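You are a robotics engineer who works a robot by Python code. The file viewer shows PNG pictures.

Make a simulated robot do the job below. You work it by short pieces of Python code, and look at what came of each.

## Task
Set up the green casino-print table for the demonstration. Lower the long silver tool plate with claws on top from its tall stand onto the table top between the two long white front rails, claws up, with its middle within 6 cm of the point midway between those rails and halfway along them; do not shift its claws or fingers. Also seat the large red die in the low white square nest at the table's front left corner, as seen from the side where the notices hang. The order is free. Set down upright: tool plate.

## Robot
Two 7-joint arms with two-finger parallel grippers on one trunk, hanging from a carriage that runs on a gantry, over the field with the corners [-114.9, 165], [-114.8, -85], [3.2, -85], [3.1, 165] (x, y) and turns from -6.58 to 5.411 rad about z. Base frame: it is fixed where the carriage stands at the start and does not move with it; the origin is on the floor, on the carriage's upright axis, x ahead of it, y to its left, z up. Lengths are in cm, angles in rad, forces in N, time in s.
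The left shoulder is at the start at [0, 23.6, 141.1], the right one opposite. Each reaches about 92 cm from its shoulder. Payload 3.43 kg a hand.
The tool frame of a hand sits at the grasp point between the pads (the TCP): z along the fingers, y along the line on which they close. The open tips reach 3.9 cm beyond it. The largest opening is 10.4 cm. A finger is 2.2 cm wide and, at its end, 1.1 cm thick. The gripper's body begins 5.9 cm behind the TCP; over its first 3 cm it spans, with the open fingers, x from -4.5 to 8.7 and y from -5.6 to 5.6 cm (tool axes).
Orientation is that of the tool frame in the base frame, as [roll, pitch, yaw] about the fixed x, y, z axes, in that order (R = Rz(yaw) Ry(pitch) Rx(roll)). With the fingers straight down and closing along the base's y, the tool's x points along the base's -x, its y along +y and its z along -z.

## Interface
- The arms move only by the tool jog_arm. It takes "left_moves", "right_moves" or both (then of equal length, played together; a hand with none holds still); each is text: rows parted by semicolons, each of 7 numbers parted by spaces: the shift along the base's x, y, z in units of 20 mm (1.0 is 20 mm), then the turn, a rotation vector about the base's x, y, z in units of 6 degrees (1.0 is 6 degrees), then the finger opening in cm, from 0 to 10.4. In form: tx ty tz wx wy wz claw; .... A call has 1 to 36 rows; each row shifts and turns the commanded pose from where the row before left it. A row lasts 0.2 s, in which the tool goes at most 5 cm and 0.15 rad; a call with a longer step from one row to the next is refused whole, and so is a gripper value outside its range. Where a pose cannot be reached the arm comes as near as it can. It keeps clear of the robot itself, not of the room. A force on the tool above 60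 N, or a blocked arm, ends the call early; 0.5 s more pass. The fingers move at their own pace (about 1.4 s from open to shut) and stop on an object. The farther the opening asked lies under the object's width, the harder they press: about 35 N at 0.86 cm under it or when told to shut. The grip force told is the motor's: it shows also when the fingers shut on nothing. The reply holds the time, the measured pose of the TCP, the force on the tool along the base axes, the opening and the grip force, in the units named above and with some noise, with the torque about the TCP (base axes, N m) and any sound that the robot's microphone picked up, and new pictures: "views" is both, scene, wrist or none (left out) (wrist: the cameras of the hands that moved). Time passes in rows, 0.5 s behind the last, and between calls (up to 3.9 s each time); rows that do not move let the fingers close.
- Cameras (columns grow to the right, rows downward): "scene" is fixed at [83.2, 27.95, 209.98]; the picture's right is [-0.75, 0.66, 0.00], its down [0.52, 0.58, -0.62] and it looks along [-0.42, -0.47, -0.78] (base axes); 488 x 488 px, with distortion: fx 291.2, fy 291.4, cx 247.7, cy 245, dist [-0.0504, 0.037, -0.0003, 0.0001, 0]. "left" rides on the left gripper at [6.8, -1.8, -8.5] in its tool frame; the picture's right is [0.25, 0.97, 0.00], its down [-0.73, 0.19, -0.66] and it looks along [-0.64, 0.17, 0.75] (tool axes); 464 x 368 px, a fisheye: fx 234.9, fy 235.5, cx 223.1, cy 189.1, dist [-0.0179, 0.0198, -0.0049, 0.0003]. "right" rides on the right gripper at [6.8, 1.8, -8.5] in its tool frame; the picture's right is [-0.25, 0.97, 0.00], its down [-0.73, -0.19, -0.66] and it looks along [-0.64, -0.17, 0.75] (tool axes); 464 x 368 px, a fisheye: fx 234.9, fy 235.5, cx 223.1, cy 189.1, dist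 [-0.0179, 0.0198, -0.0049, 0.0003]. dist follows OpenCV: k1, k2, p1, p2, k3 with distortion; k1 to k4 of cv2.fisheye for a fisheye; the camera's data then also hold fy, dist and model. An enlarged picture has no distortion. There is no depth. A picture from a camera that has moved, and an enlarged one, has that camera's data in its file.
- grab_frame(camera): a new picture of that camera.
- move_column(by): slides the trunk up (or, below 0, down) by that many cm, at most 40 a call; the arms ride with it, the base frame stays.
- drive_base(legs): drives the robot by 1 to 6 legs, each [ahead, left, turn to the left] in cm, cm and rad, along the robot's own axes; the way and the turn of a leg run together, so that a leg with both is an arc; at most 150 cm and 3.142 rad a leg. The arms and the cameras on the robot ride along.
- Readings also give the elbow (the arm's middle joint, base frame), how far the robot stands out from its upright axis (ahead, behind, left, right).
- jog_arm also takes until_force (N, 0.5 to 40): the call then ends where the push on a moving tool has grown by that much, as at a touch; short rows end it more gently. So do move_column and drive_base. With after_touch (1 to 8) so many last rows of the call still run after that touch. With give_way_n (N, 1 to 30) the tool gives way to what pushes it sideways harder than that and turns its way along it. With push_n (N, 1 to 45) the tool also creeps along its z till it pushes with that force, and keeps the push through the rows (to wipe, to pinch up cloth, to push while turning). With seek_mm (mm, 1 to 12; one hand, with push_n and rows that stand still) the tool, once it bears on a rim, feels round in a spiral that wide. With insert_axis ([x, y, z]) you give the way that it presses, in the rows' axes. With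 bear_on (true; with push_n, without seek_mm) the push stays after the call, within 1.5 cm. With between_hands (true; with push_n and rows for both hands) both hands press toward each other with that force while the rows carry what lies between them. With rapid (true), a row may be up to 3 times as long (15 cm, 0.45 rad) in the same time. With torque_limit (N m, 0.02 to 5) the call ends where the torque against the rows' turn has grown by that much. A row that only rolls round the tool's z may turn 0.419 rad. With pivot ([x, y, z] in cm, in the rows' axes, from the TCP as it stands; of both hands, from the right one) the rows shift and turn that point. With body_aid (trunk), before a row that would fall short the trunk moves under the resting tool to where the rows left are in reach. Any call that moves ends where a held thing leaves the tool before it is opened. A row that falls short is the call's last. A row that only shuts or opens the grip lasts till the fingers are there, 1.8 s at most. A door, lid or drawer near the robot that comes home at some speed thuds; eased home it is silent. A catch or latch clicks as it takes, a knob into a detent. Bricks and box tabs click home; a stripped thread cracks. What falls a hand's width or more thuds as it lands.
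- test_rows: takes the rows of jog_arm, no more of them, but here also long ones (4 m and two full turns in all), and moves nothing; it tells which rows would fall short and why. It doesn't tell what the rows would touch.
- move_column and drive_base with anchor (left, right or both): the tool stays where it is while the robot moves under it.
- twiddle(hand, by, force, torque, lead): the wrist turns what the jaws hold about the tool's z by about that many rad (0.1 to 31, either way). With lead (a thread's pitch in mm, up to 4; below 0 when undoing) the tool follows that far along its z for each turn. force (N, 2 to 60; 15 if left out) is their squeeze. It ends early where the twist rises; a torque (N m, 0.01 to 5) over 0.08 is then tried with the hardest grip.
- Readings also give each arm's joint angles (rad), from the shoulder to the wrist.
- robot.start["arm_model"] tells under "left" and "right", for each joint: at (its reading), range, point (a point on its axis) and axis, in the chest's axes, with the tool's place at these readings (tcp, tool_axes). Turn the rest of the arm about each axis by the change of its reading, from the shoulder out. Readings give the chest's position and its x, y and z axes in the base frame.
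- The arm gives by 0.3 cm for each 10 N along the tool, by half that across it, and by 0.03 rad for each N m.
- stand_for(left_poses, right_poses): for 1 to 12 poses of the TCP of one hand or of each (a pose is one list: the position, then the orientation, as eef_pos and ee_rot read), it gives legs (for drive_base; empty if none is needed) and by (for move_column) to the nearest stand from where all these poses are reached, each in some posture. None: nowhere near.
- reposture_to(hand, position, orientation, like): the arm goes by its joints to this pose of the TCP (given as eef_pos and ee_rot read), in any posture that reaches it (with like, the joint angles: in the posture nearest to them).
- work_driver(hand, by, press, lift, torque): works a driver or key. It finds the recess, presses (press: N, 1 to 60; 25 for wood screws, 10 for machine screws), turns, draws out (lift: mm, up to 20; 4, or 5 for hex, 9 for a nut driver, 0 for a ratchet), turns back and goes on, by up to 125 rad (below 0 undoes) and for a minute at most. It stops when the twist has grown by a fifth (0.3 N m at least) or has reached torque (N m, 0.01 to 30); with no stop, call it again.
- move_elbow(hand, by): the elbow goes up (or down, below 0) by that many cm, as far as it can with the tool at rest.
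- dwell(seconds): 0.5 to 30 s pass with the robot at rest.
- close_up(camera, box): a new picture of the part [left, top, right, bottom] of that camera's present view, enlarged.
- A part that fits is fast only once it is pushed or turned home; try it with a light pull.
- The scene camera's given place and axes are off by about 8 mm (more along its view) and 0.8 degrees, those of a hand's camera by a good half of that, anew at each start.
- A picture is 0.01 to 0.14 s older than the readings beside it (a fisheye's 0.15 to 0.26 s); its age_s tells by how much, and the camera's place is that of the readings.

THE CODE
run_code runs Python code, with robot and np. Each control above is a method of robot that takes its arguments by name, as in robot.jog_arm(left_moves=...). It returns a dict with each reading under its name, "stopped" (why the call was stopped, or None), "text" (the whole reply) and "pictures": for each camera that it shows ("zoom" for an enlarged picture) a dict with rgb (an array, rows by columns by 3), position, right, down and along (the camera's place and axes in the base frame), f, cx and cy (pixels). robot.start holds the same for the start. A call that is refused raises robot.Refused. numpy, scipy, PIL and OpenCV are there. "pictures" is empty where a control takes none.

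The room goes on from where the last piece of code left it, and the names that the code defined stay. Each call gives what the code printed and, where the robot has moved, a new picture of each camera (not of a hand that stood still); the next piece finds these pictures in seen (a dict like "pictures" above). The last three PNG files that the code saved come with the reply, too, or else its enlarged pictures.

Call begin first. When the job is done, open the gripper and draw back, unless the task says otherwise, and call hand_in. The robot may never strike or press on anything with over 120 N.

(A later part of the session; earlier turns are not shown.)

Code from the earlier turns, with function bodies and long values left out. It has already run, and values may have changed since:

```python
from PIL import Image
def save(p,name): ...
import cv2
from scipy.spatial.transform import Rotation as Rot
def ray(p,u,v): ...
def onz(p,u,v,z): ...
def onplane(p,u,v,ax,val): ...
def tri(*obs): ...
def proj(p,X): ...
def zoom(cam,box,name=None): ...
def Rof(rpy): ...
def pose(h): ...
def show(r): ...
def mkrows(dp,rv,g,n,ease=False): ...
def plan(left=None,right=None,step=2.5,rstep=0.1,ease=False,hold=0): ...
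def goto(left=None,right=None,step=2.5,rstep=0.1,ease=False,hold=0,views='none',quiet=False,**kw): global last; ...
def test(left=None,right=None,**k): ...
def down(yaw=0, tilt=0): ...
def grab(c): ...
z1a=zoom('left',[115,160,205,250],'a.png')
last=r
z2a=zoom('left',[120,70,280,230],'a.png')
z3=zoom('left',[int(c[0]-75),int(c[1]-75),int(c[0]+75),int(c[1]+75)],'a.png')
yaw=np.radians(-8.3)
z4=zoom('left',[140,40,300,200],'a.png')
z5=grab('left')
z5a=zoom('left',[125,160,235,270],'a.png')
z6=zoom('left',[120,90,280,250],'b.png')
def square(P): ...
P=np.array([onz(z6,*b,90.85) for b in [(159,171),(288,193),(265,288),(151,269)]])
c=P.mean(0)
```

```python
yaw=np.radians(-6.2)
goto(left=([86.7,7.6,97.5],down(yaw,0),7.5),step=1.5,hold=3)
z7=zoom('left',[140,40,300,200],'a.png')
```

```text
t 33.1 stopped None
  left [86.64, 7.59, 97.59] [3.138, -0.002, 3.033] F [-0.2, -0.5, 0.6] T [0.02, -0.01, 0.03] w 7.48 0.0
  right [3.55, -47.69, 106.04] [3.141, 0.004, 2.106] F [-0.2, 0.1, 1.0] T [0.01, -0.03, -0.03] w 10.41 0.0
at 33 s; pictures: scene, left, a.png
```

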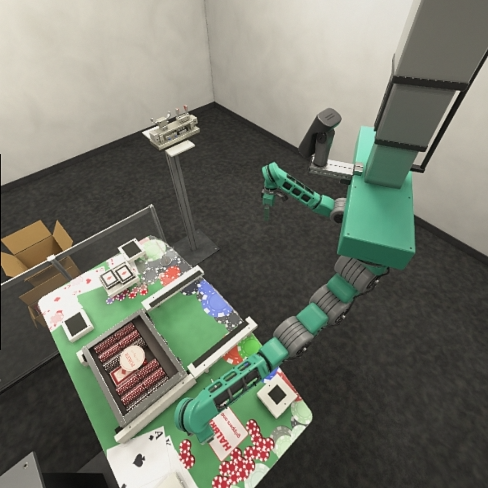

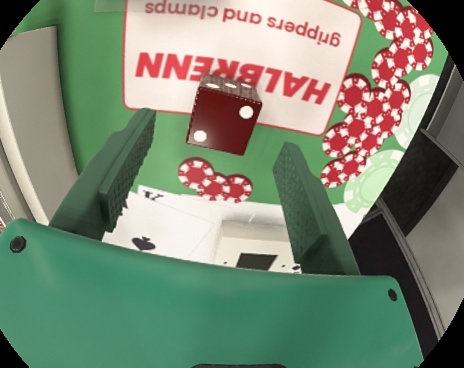

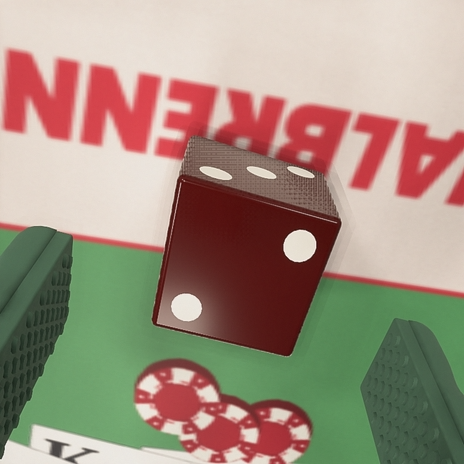

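```python
P=np.array([onz(z7,*b,90.85) for b in [(179,176),(342,220),(293,356),(152,324)]]);square(P)
c=P.mean(0)
goto(left=([c[0],c[1],91.7],down(yaw,0),7.5),step=1,hold=2,until_force=6)
```

```text
[[84.21  5.64 90.85]
 [84.71 10.15 90.85]
 [89.21  9.72 90.85]
 [88.69  5.12 90.85]] [86.7   7.66 90.85] [(4.5, 173.4), (4.53, 83.7), (4.53, -5.4), (4.62, -96.5)]
t 36.0 stopped None
  left [86.73, 7.55, 91.65] [-3.137, 0.006, 3.033] F [-0.9, 0.1, 0.3] T [-0.01, 0.02, -0.01] w 7.48 0.0
  right [3.55, -47.68, 106.03] [3.141, 0.004, 2.106] F [-0.4, -0.3, -0.4] T [0.0, 0.04, 0.0] w 10.41 0.1
at 36 s; pictures: scene, left
```

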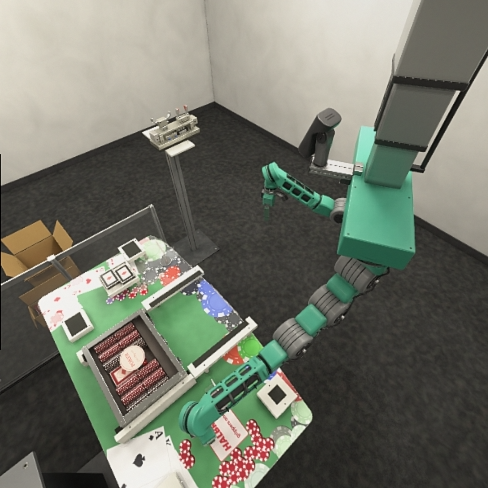

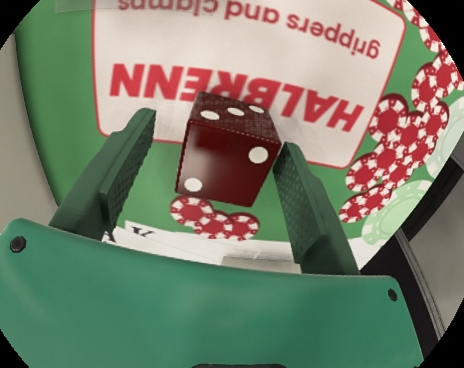

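```python
goto(left=(None,None,3.8),hold=5)
pg=pose('left')
goto(left=([86.2,8.5,102],down(yaw,0)),step=1.5,ease=True,hold=2)
z8=zoom('left',[150,75,300,225],'a.png')
```

```text
t 38.5 stopped None
  left [86.73, 7.56, 91.63] [-3.137, 0.006, 3.033] F [-0.4, 0.4, 0.9] T [-0.03, 0.02, -0.01] w 4.7 28.7
  right [3.55, -47.68, 106.03] [3.141, 0.004, 2.106] F [0.3, 0.0, 0.1] T [-0.01, 0.06, 0.01] w 10.41 0.1
t 41.2 stopped None
  left [86.05, 8.47, 102.05] [3.139, 0.002, 3.034] F [-0.8, -0.4, -0.6] T [-0.02, -0.01, 0.0] w 4.7 28.9
  right [3.54, -47.69, 106.03] [3.141, 0.004, 2.106] F [-0.1, -0.4, 0.2] T [-0.01, 0.02, -0.04] w 10.41 0.1
at 41 s; pictures: scene, left, a.png
```

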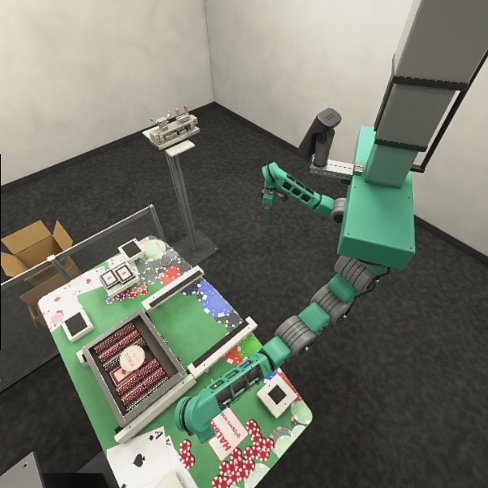

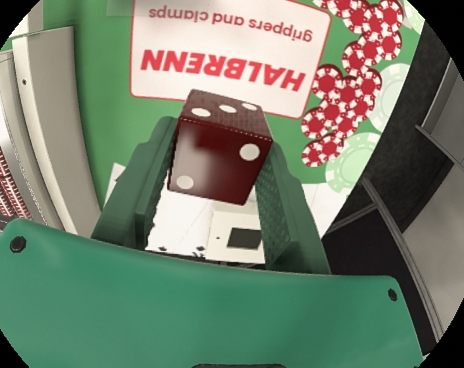

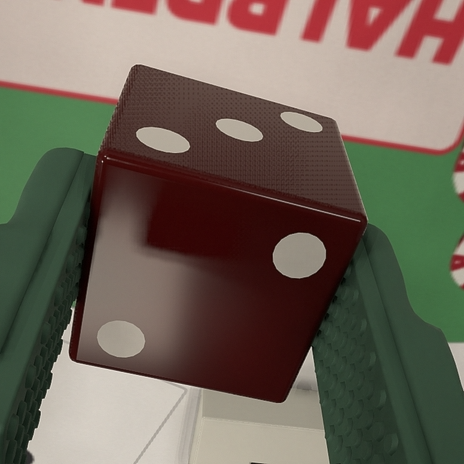

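```python
from scipy.optimize import least_squares
def diefit(p,pts,s,x0):
    M=np.array([[-1,-1,1],[-1,1,1],[1,1,1],[1,-1,1],[-1,-1,-1],[-1,1,-1]])*s/2
    def f(x):
        X=Rot.from_rotvec(x[3:]).apply(M)+x[:3]
        return np.concatenate([proj(p,X[i])-pts[i] for i in range(6)])
    r=least_squares(f,np.r_[x0,0,0,0]);return r.x,np.abs(r.fun).max()
pl,Rl=pose('left')
for s in (4.5,4.6,4.7):
    x,e=diefit(z8,np.array([(100,153),(369,221),(286,405),(69,360),(133,64),(335,119)]),s,pl-[0,0,3]);print(s,Rl.inv().apply(x[:3]-pl),np.degrees(x[3:]),e)
goto(left=([59.3,15.85,101],down(0,0)),ease=True,hold=1)
goto(left=([59.3,15.85,97],down(0,0)),ease=True,hold=3)
z9=zoom('left',[130,20,330,220],'a.png')
```

```text
4.5 [-0.07 -0.2   3.16] [ 0.45 -0.14 -6.41] 2.1624991758810665
4.6 [-0.22 -0.17  3.42] [ 0.45 -0.14 -6.41] 2.1624990866534404
4.7 [-0.37 -0.14  3.68] [ 0.45 -0.14 -6.41] 2.1624991141298437
t 45.1 stopped None
  left [59.51, 15.89, 100.97] [3.141, 0.0, 3.139] F [0.1, 0.0, -1.6] T [-0.04, 0.0, -0.02] w 4.7 29.1
  right [3.54, -47.69, 106.03] [3.141, 0.004, 2.106] F [1.4, 0.0, 0.2] T [0.01, -0.06, -0.01] w 10.41 0.1
t 46.4 stopped None
  left [59.29, 15.96, 97.04] [-3.139, -0.002, -3.133] F [-0.5, 0.6, -1.4] T [0.02, 0.01, 0.01] w 4.7 29.0
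  right [3.54, -47.69, 106.03] [3.141, 0.004, 2.106] F [0.7, -0.2, -0.3] T [-0.02, 0.01, 0.02] w 10.41 0.1
at 46 s; pictures: scene, left, a.png
```

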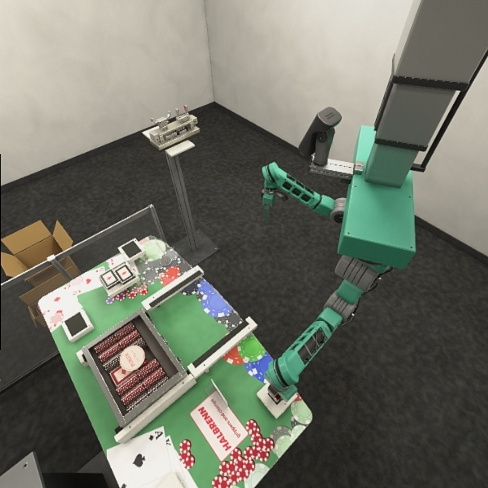

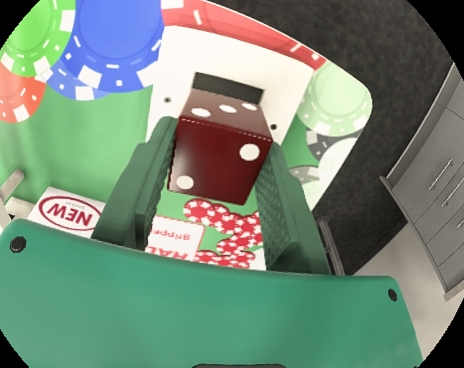

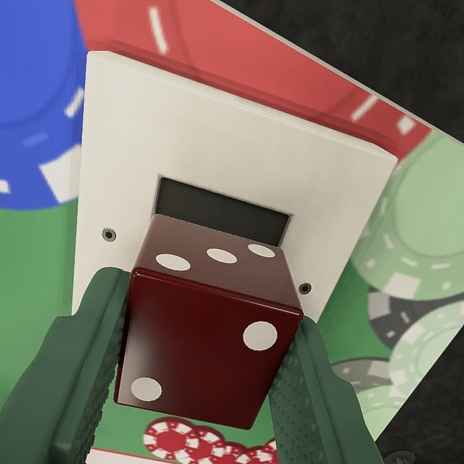

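```python
a=onz(z9,108,234,88.83);b=onz(z9,305,288,88.83);print(a,b,(a+b)/2,np.degrees(np.arctan2(*(b-a)[[1,0]])))
c1=onz(z9,160,176,88.83);c2=onz(z9,294,215,88.83);print(c1,c2,np.degrees(np.arctan2(*(c2-c1)[[1,0]])))
print(tri((z3,92,248),(z9,108,234)),tri((z3,275,297),(z9,305,288)))
n=(a+b)/2
tgt=np.array([n[0]-0.2,n[1]+0.15,95.2])
goto(left=(tgt,down(-0.005,0)),step=0.6,hold=3)
z10=zoom('left',[150,50,310,210],'a.png')
zs10=zoom('scene',[252,370,302,420],'b.png')
```

```text
[59.16 11.52 88.83] [59.24 20.12 88.83] [59.2  15.82 88.83] 89.49973669747514
[56.55 13.17 88.83] [56.52 18.47 88.83] 90.23418069637871
(array([59.25, 11.52, 88.87]), [0.09, 0.09]) (array([59.39, 20.17, 88.7 ]), [0.09, 0.09])
t 47.9 stopped None
  left [58.96, 15.82, 95.28] [-3.14, -0.005, 3.133] F [0.4, 0.0, -0.7] T [0.0, 0.01, 0.01] w 4.7 29.4
  right [3.54, -47.69, 106.03] [3.141, 0.004, 2.106] F [-0.9, 1.5, -0.2] T [0.01, 0.02, -0.02] w 10.41 0.0
at 48 s; pictures: scene, left, a.png, b.png
```

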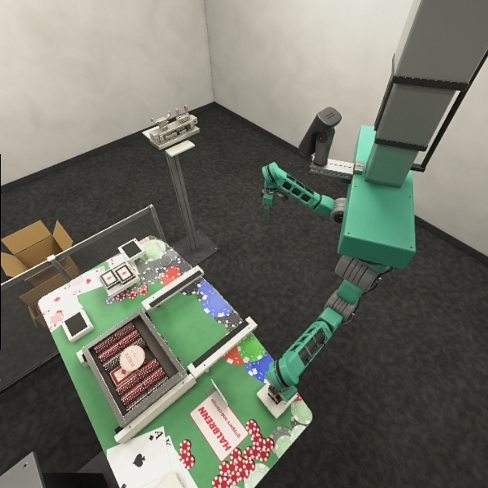

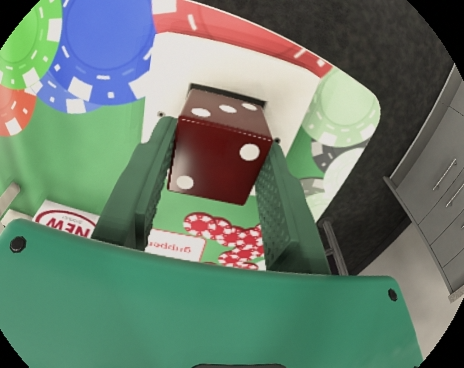

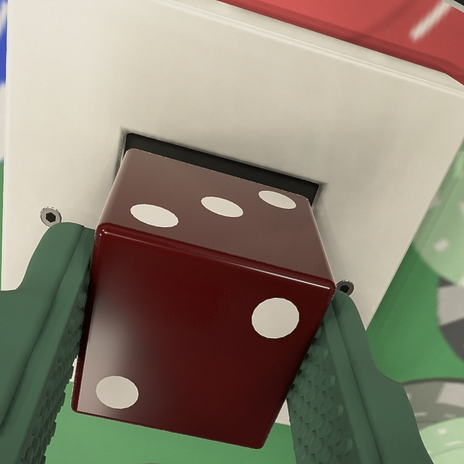

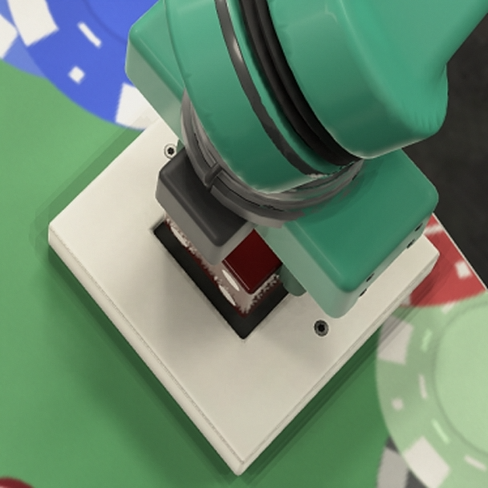

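```python
p,R=pose('left')
goto(left=(p+[0.08,0.03,-2.5],None),step=0.15,until_force=4)
z11=zoom('left',[150,50,310,210],'a.png')
zs11=zoom('scene',[252,370,302,420],'b.png')
```

```text
t 50.0 stopped stopped in row 8 (left hand): the force on the tool changed by as much as was asked; the commanded pose now lies on the row's line, as far along as the tool got
  left [59.15, 15.85, 94.44] [-3.14, -0.003, 3.133] F [0.4, 0.4, 0.6] T [-0.04, -0.01, -0.01] w 4.7 29.8
  right [3.55, -47.69, 106.03] [3.141, 0.004, 2.106] F [-0.6, -0.3, 1.0] T [0.0, -0.02, 0.0] w 10.41 0.1
at 50 s; pictures: scene, left, a.png, b.png
```

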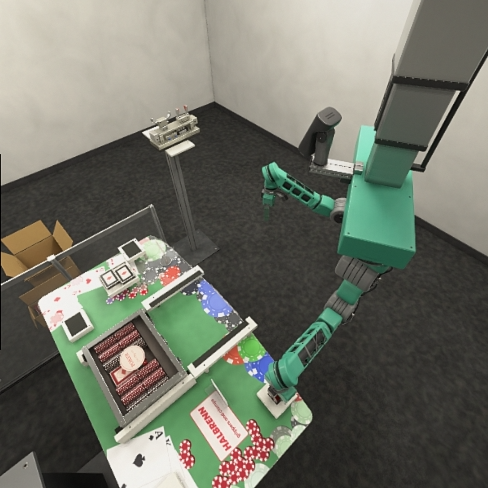

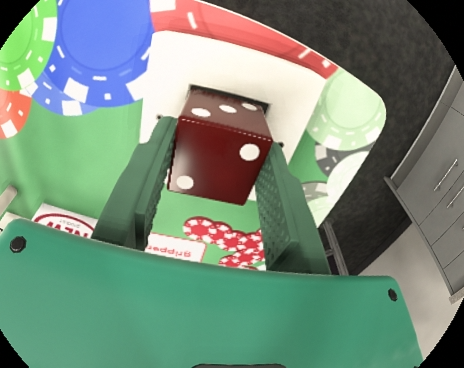

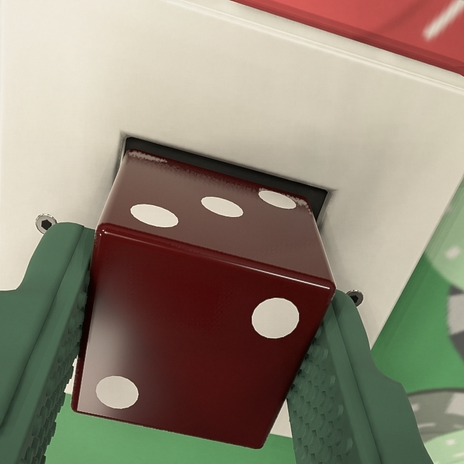

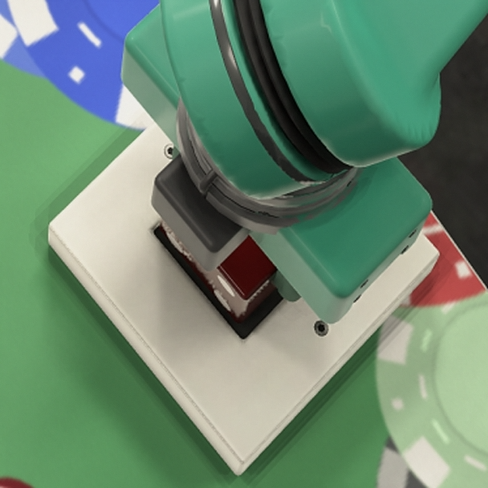

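```python
for nm,uv in [('pocket top',(121,131)),('pocket top',(337,190)),('dark',(126,137)),('dark',(328,192)),('die',(126,150)),('die',(310,199))]:
    print(nm,onz(z11,*uv,88.75))
z12=zoom('left',[175,75,215,115],'a.png')
z13=zoom('left',[245,85,285,125],'b.png')
```

```text
pocket top [56.46 13.15 88.75]
pocket top [56.51 18.58 88.75]
dark [56.56 13.28 88.75]
dark [56.61 18.38 88.75]
die [56.85 13.32 88.75]
die [56.89 18.01 88.75]
at 50 s; pictures: a.png, b.png
```

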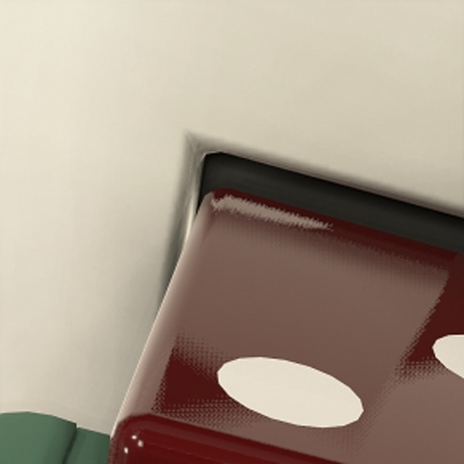

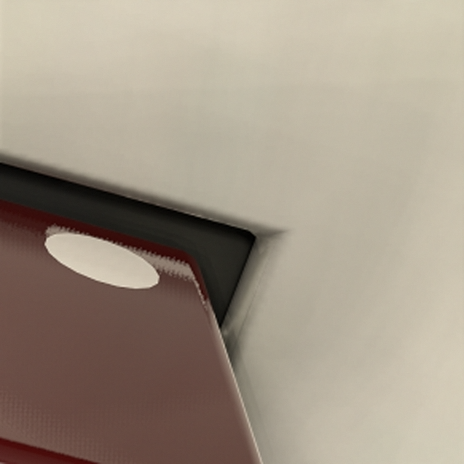

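```python
r=robot.jog_arm(left_moves='0 0 0.15 0 0 0 3.8; 0 0.09 0 0 0 0 3.8; 0 0 0 0 0 0 3.8');last=r;show(r)
r=robot.jog_arm(left_moves='; '.join(['0 0 -0.05 0 0 0 3.8']*15),until_force=6);last=r;show(r)
z11=zoom('left',[150,50,310,210],'a.png')
zs11=zoom('scene',[252,370,302,420],'b.png')
```

```text
t 51.1 stopped None
  left [58.98, 16.08, 94.73] [-3.14, -0.005, 3.133] F [-0.9, -0.2, -2.1] T [0.0, 0.0, -0.01] w 4.7 28.6
  right [3.54, -47.69, 106.03] [3.141, 0.004, 2.106] F [-0.4, -0.5, 0.2] T [0.02, -0.01, 0.01] w 10.41 0.2
t 53.2 stopped stopped in row 8 (left hand): the force on the tool changed by as much as was asked; the commanded pose now lies on the row's line, as far along as the tool got
  left [58.9, 16.04, 94.44] [-3.136, 0.004, 3.131] F [0.1, 0.1, 0.0] T [0.01, -0.04, 0.03] w 4.7 29.1
  right [3.55, -47.68, 106.03] [3.141, 0.004, 2.106] F [-0.2, -0.7, -0.6] T [-0.01, 0.0, -0.01] w 10.41 0.1
at 53 s; pictures: scene, a.png, b.png
```

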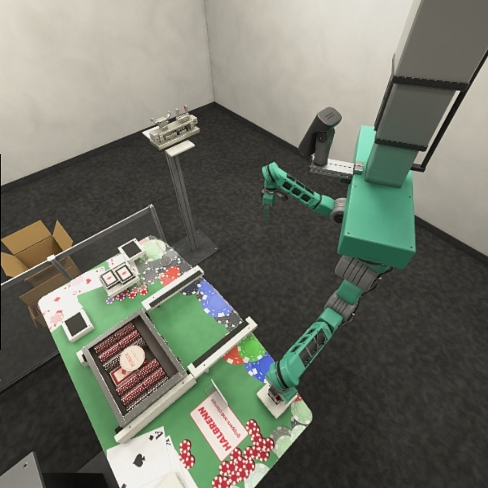

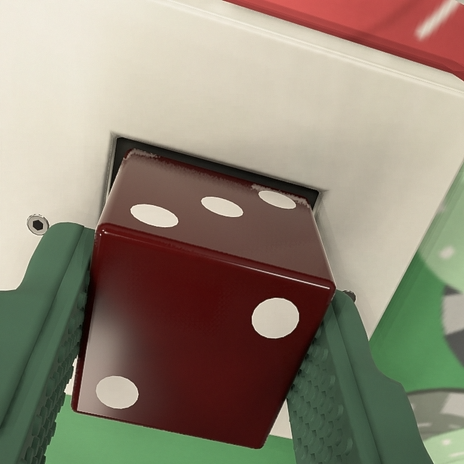

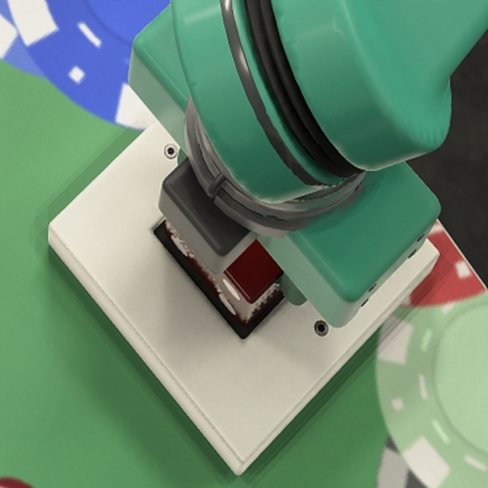

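```python
goto(left=(None,None,7.5),hold=4)
p,R=pose('left')
goto(left=(p+[0,0,7],None),step=1.2,ease=True)
goto(left=([63,17,103],down(0,0),10.4),step=2,ease=True,hold=3)
L4=grab('left'); c=proj(L4,[59.3,15.85,90.5]); 
z14=zoom('left',[int(c[0]-60),int(c[1]-60),int(c[0]+60),int(c[1]+60)],'a.png')
goto(left=([52,24,106],down(0,0),10.4),step=2,ease=True,hold=3)
L4=grab('left'); c=proj(L4,[59.3,15.85,90.5]); 
z15=zoom('left',[int(c[0]-60),int(c[1]-60),int(c[0]+60),int(c[1]+60)],'b.png')
zs14=zoom('scene',[252,370,302,420],'c.png')
```

```text
t 54.9 stopped None
  left [58.92, 16.02, 94.44] [3.141, -0.004, 3.131] F [0.6, -0.2, 0.0] T [0.02, -0.02, 0.01] w 7.53 0.1
  right [3.55, -47.69, 106.03] [3.141, 0.004, 2.106] F [1.0, -0.3, -1.5] T [-0.01, 0.0, -0.01] w 10.41 0.0
t 57.3 stopped None
  left [58.9, 15.96, 101.37] [3.141, -0.004, 3.131] F [0.6, 0.6, -0.1] T [0.02, 0.03, -0.02] w 7.53 0.0
  right [3.55, -47.69, 106.04] [3.141, 0.006, 2.106] F [0.0, -1.0, -0.5] T [-0.04, -0.01, 0.01] w 10.41 0.0
t 58.8 stopped None
  left [62.97, 17.07, 103.02] [3.141, 0.006, 3.139] F [-0.1, 0.2, 0.1] T [0.0, -0.02, -0.04] w 10.4 0.0
  right [3.55, -47.68, 106.03] [3.141, 0.004, 2.106] F [-0.4, -0.4, -0.7] T [0.0, -0.01, 0.01] w 10.41 0.1
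Traceback (most recent call last):
  File "code23", line 6, in <module>
    z14=zoom('left',[int(c[0]-60),int(c[1]-60),int(c[0]+60),int(c[1]+60)],'a.png')
  File "code2", line 41, in zoom
    p=robot.close_up(camera=cam,box=box)['pictures']['zoom']
      ~~~~~~~~~~~~~~^^^^^^^^^^^^^^^^^^^^
Refused: -6 is not a number from 0 to 368
at 59 s; pictures: scene, left
```

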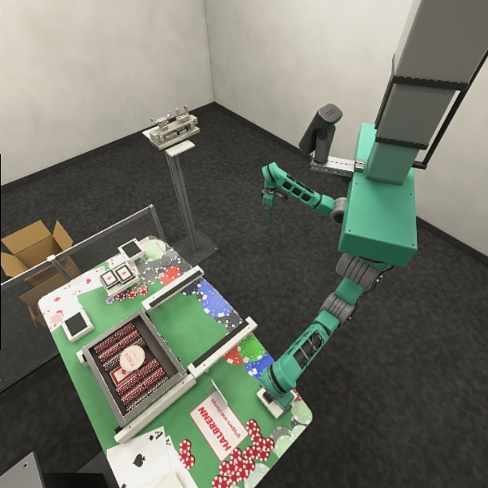

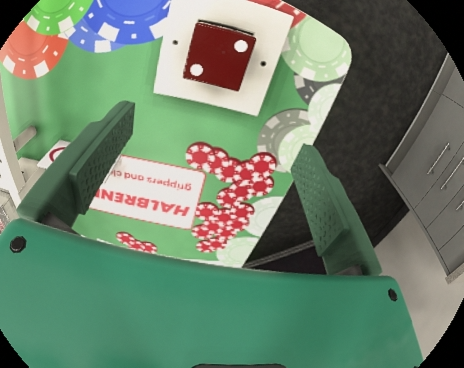

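```python
def zoomat(cam,X,h,name=None):
    p=grab(cam);c=proj(p,X);H,W=p['rgb'].shape[:2]
    u=int(np.clip(c[0],h,W-h));v=int(np.clip(c[1],h,H-h))
    return zoom(cam,[u-h,v-h,u+h,v+h],name)
goto(left=([50,24,104],down(0,0),10.4),step=2,ease=True,hold=3)
z15=zoomat('left',[59.3,15.85,90.5],50,'b.png')
zs14=zoom('scene',[252,370,302,420],'c.png')
```

```text
t 61.9 stopped None
  left [50.18, 24.14, 104.15] [3.141, -0.004, -3.134] F [-0.2, 0.1, -0.5] T [0.02, 0.02, 0.0] w 10.4 0.1
  right [3.55, -47.69, 106.03] [3.141, 0.004, 2.106] F [-0.3, -1.0, -0.3] T [-0.01, 0.02, 0.0] w 10.41 0.1
at 62 s; pictures: scene, left, b.png, c.png
```

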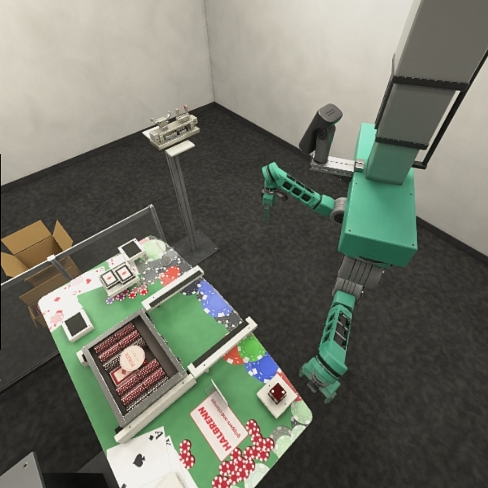

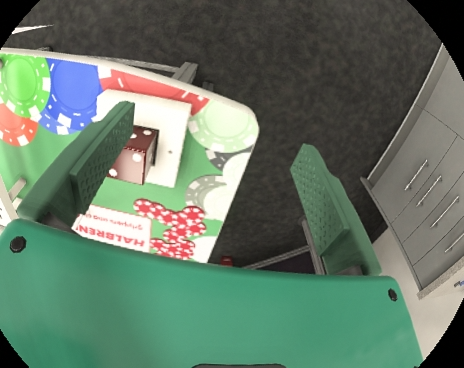

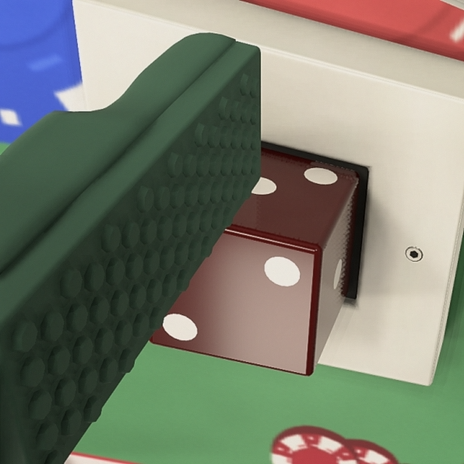

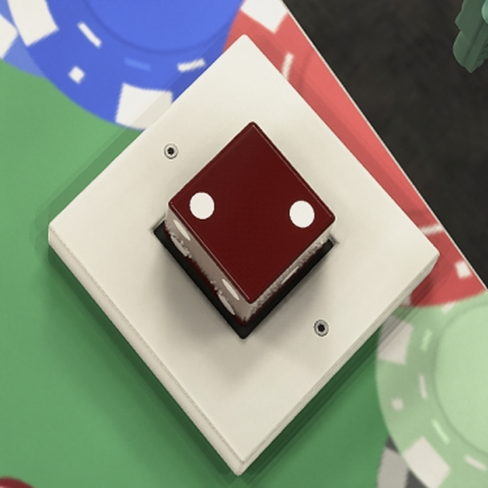

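```python
goto(left=([50,10,114],down(0,0),10.4),step=3,ease=True,quiet=True)
r=robot.drive_base(legs=[[0,0,0.0]]) if False else None
test(left=([56,-24,114],down(0,0)))
goto(left=([56,-24,114],down(0,0),10.4),step=3.5,ease=True,hold=3)
L5=grab('left')
Image.fromarray(L5['rgb']).resize((1392,1104),Image.LANCZOS).save('a.png')
```

```text
left hand would fall short: row 2, 4, 11, 13, 15 (row 2: joint 2, 6 at its end (1 is at the shoulder); short by 2.5 cm and 0.0 rad; another posture of the arm reaches the last pose; with body_aid the robot looks for a place from which the rows are in reach)
t 64.2 stopped None
  left [50.31, 17.33, 107.8] [3.138, 0.01, 3.139] F [-0.5, 0.6, 0.6] T [-0.01, -0.01, 0.03] w 10.4 0.1
  right [3.54, -47.69, 106.03] [3.141, 0.004, 2.106] F [0.5, -0.1, -0.3] T [0.02, 0.02, -0.02] w 10.41 0.2
at 64 s; pictures: scene, left, a.png
```

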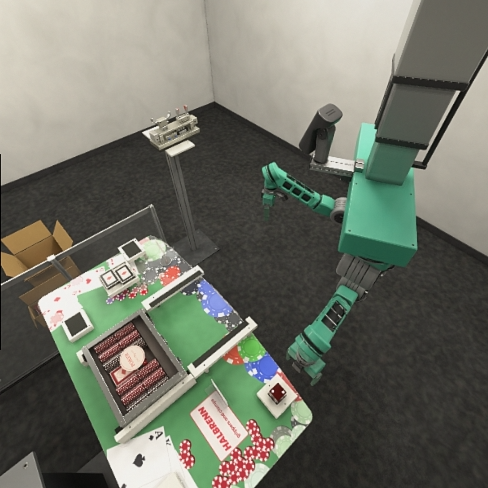

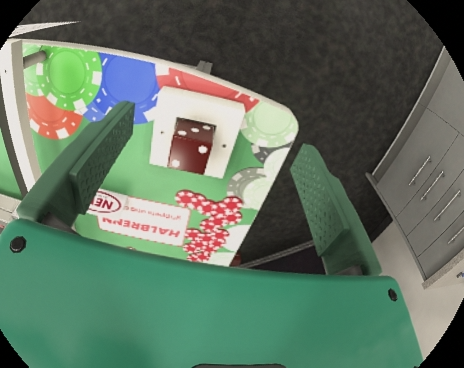

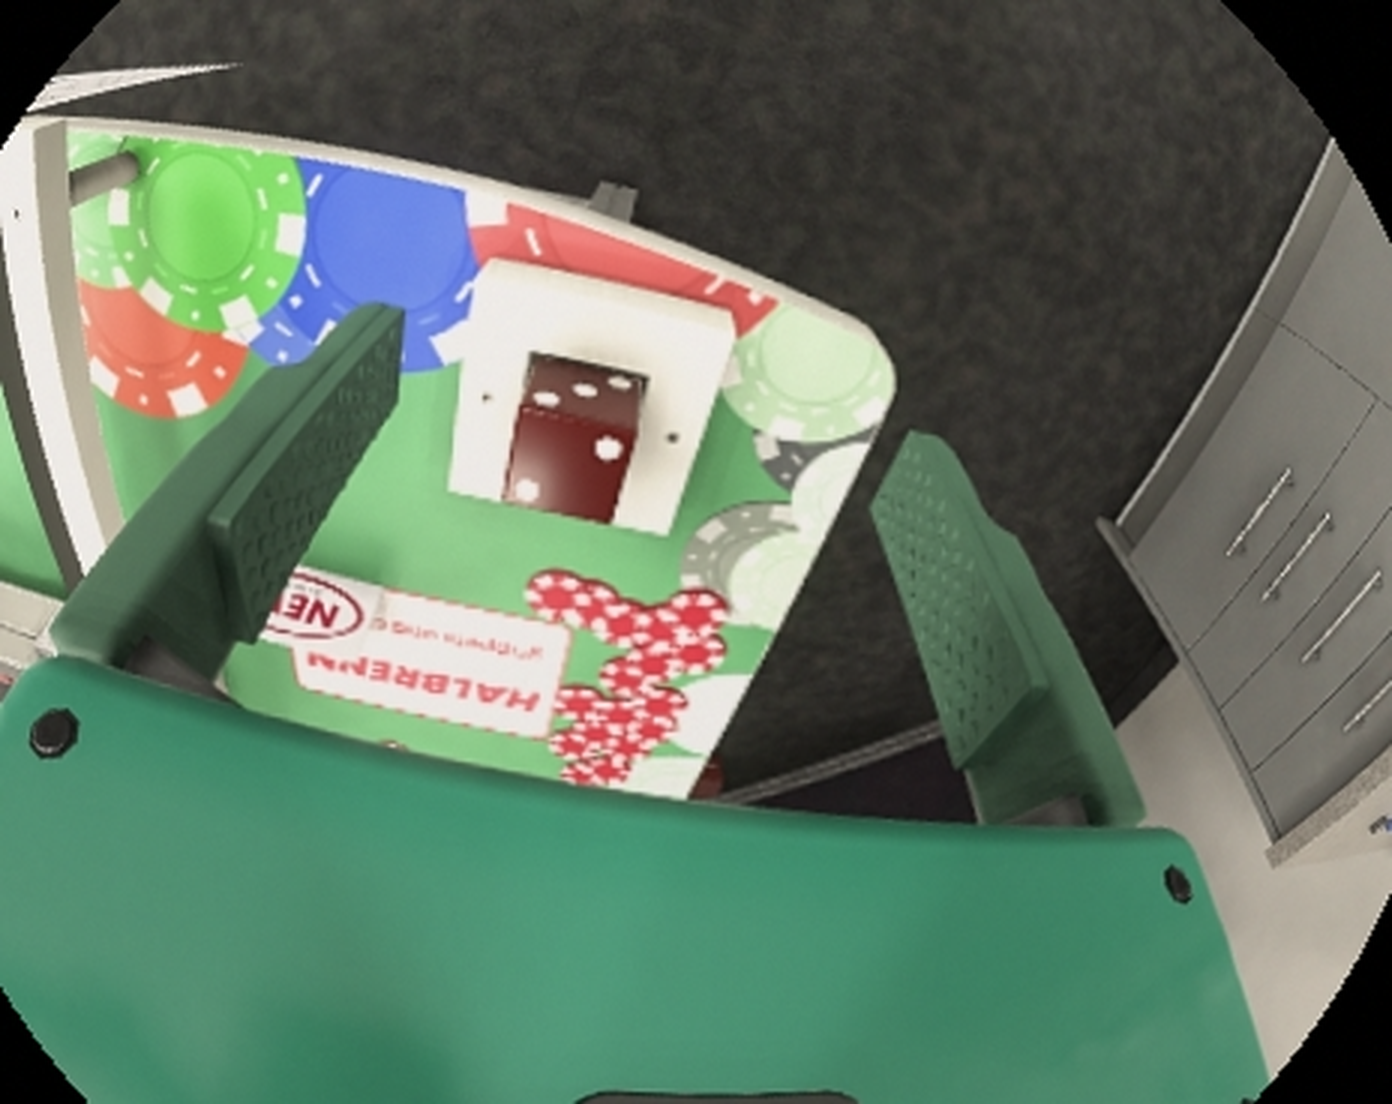

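```python
print(last['text'])
def show(r):
    print('t',r['time_s'],'stopped',r['stopped'],'base',r['robot x, y, heading'],'chest z',r['chest position'][2])
    for h in ('left','right'):
        print(' ',h,r[h+'_eef_pos'],r[h+'_ee_rot'],'F',r[h+'_contact_force'],'T',r[h+'_torque'],'w',r[h+'_gripper_width'],r[h+'_grip_force'],'q',np.array(r[h+'_joint angles']))
    for l in r['text'].split('\n'):
        if any(k in l for k in ('reach','sound','short','heard','micro','slip','left the')): print('  !!',l)
AM=robot.start['arm_model']
def fk(h,q,pts=False):
    m=AM[h];R=np.eye(3);t=np.zeros(3);P=[]
    for i in range(7):
        a=np.array(m['axis'][i]);a/=np.linalg.norm(a);p=np.array(m['point'][i])
        P.append(R@p+t)
        Ri=cv2.Rodrigues(a*(q[i]-m['at'][i]))[0]
        t=R@(p-Ri@p)+t;R=R@Ri
    pos=R@np.array(m['tcp'])+t;Rt=R@np.array(m['tool_axes']).T
    return (pos,Rt,np.array(P)) if pts else (pos,Rt)
def chest():
    return np.array(last['chest position']),np.array(last['chest axes'])
c,A=chest()
for h in ('left','right'):
    p,R=fk(h,last[h+'_joint angles']);print(A.T@p+c, A@p+c,last[h+'_eef_pos'])
r=robot.move_column(by=10);last=r;show(r)
```

```text
time_s: 64.2
left_eef_pos: [50.31, 17.33, 107.8]
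left_ee_rot: [3.138, 0.01, 3.139]
left_contact_force: [-0.5, 0.6, 0.6]
left_torque: [-0.01, -0.01, 0.03]
left_gripper_width: 10.4
left_grip_force: 0.1
left_joint angles: [1.229, -1.164, 1.426, 1.806, 1.854, 2.852, 1.662]
left_elbow: [15.99, 10.75, 114.52]
left hand out of reach, approached as far as the arm can: row 3 (row 3: joint 2, 6 at its end (1 is at the shoulder); short by 0.7 cm and 0.0 rad)
right_eef_pos: [3.54, -47.69, 106.03]
right_ee_rot: [3.141, 0.004, 2.106]
right_contact_force: [0.5, -0.1, -0.3]
right_torque: [0.02, 0.02, -0.02]
right_gripper_width: 10.41
right_grip_force: 0.2
right_joint angles: [-0.007, -0.531, 1.363, 1.216, 1.895, 2.808, 1.902]
right_elbow: [-14.66, -17.37, 113.6]
left joints allow a turn about the tool's z of: [4.538, -1.222]
trunk travel left (down, up): [-36.8, 27.2]
robot x, y, heading: [2.23, -0.02, -1.035]
stands out: [47.3, 15.6, 56.1, 30.7]
chest position: [2.55, -0.14, 135.53]
chest axes: [[0.5087, -0.8609, 0.0], [0.8609, 0.5087, -0.0001], [0.0001, 0.0, 1.0]]
[ 50.4   17.22 107.7 ] [-35.74  33.41 107.71] [50.31, 17.33, 107.8]
[  3.58 -47.72 106.  ] [ 43.73  23.72 106.  ] [3.54, -47.69, 106.03]
t 66.0 stopped None base [2.23, -0.02, -1.035] chest z 145.34
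  left [50.31, 17.31, 117.6] [3.14, 0.01, 3.141] F [-0.5, 0.4, 0.4] T [-0.02, -0.02, -0.02] w 10.4 0.0 q [ 1.23 -1.18  1.45  1.8   1.87  2.84  1.67]
  right [3.59, -47.6, 116.06] [3.141, 0.006, 2.106] F [-0.9, -1.5, 1.1] T [0.04, 0.0, 0.01] w 10.41 0.1 q [-0.01 -0.54  1.38  1.21  1.9   2.81  1.9 ]
at 66 s; pictures: scene, right, left
```

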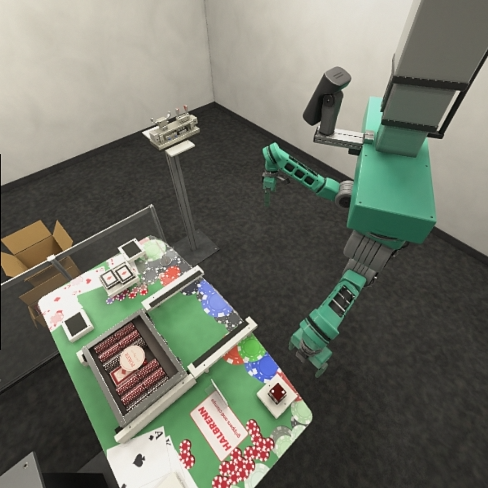

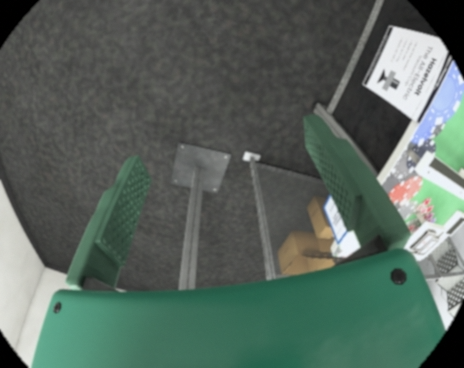

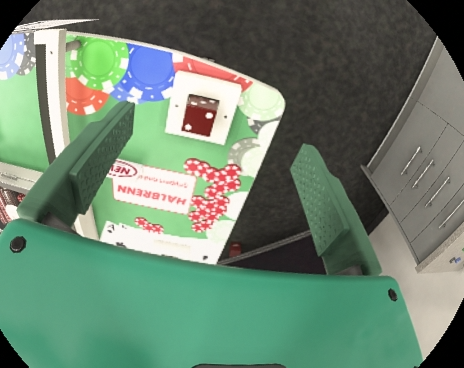

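```python
def drive(x,y,h=None,**kw):
    global last
    X,Y,H=last['robot x, y, heading'];d=np.array([x-X,y-Y])
    legs=[]
    if np.linalg.norm(d)>0.2: legs.append([float(d@[np.cos(H),np.sin(H)]),float(d@[-np.sin(H),np.cos(H)]),0])
    if h is not None and abs(h-H)>0.003: legs.append([0,0,float(h-H)])
    r=robot.drive_base(legs=legs,**kw);last=r;show(r);return r
drive(2,-38)
goto(left=([58,-26,116],down(0,0)),ease=True,hold=3)
L5=grab('left')
z20=zoom('left',[60,0,360,270],'a.png')
```

```text
t 68.5 stopped None base [1.98, -37.54, -1.031] chest z 145.25
  left [49.4, -19.81, 117.55] [3.141, 0.008, -3.135] F [-0.7, 0.5, 0.8] T [-0.02, -0.01, -0.01] w 10.4 0.0 q [ 1.23 -1.18  1.45  1.8   1.86  2.84  1.67]
  right [3.18, -85.23, 115.95] [-3.14, 0.004, 2.112] F [0.7, 0.0, 0.5] T [0.01, 0.0, -0.02] w 10.41 0.0 q [-0.01 -0.54  1.38  1.21  1.9   2.81  1.9 ]
t 70.6 stopped None base [1.79, -37.74, -1.029] chest z 145.4
  left [57.9, -26.14, 115.99] [3.137, 0.006, 3.14] F [-0.7, -0.6, 0.0] T [-0.03, 0.0, -0.05] w 10.4 0.1 q [ 1.01 -0.8   1.42  1.44  1.88  2.82  1.9 ]
  right [3.19, -85.28, 115.94] [-3.14, 0.003, 2.112] F [-0.8, 0.0, 0.5] T [-0.02, 0.02, 0.01] w 10.41 0.0 q [-0.01 -0.53  1.37  1.21  1.9   2.8   1.91]
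at 71 s; pictures: scene, right, left, a.png
```

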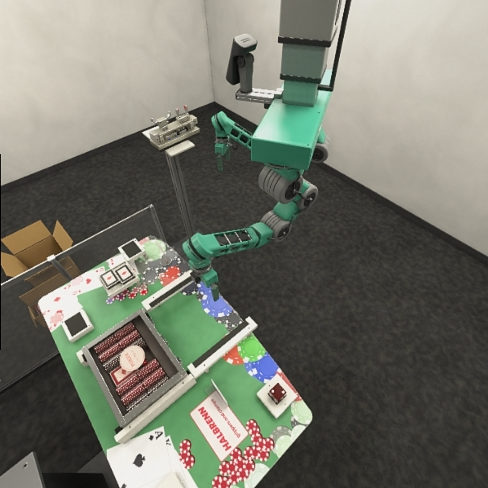

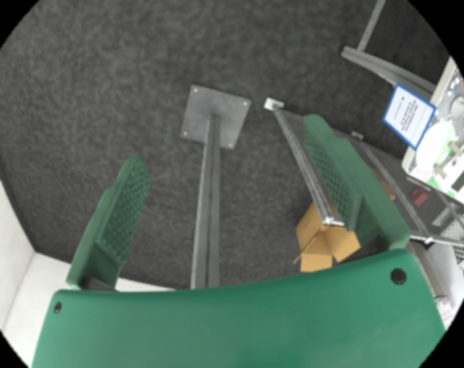

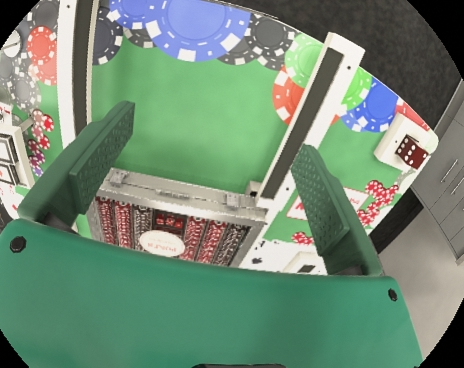

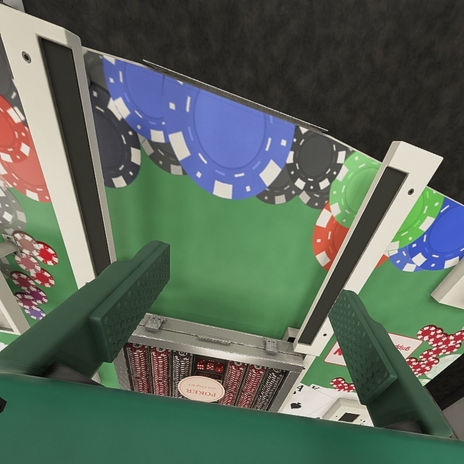

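```python
zn=zoom('right',[370,75,450,155]); Image.fromarray(zn['rgb']).rotate(115,Image.BICUBIC).save('c.png')
goto(left=([66,-30,121],down(0,-0.25)),ease=True,hold=3)
L6=grab('left')
def big(p,name,k=3): Image.fromarray(p['rgb']).resize((p['rgb'].shape[1]*k,p['rgb'].shape[0]*k),Image.LANCZOS).save(name)
big(L5,'a.png');big(L6,'b.png')
```

```text
t 71.7 stopped None base [1.78, -37.74, -1.029] chest z 145.4
  left [60.08, -27.07, 117.2] [3.141, -0.063, 3.141] F [-0.1, -0.2, 0.7] T [0.0, -0.03, -0.01] w 10.4 0.1 q [ 0.99 -0.76  1.64  1.12  1.83  2.88  1.87]
  right [3.18, -85.28, 115.94] [-3.14, 0.003, 2.112] F [-0.7, -0.4, 0.9] T [0.0, 0.02, 0.01] w 10.41 0.1 q [-0.01 -0.53  1.37  1.21  1.9   2.8   1.91]
  !! left hand out of reach, approached as far as the arm can: row 3 (row 3: joint 3, 6 at its end (1 is at the shoulder); short by 1.5 cm and 0.035 rad)
at 72 s; pictures: scene, left, c.png, a.png, b.png
```

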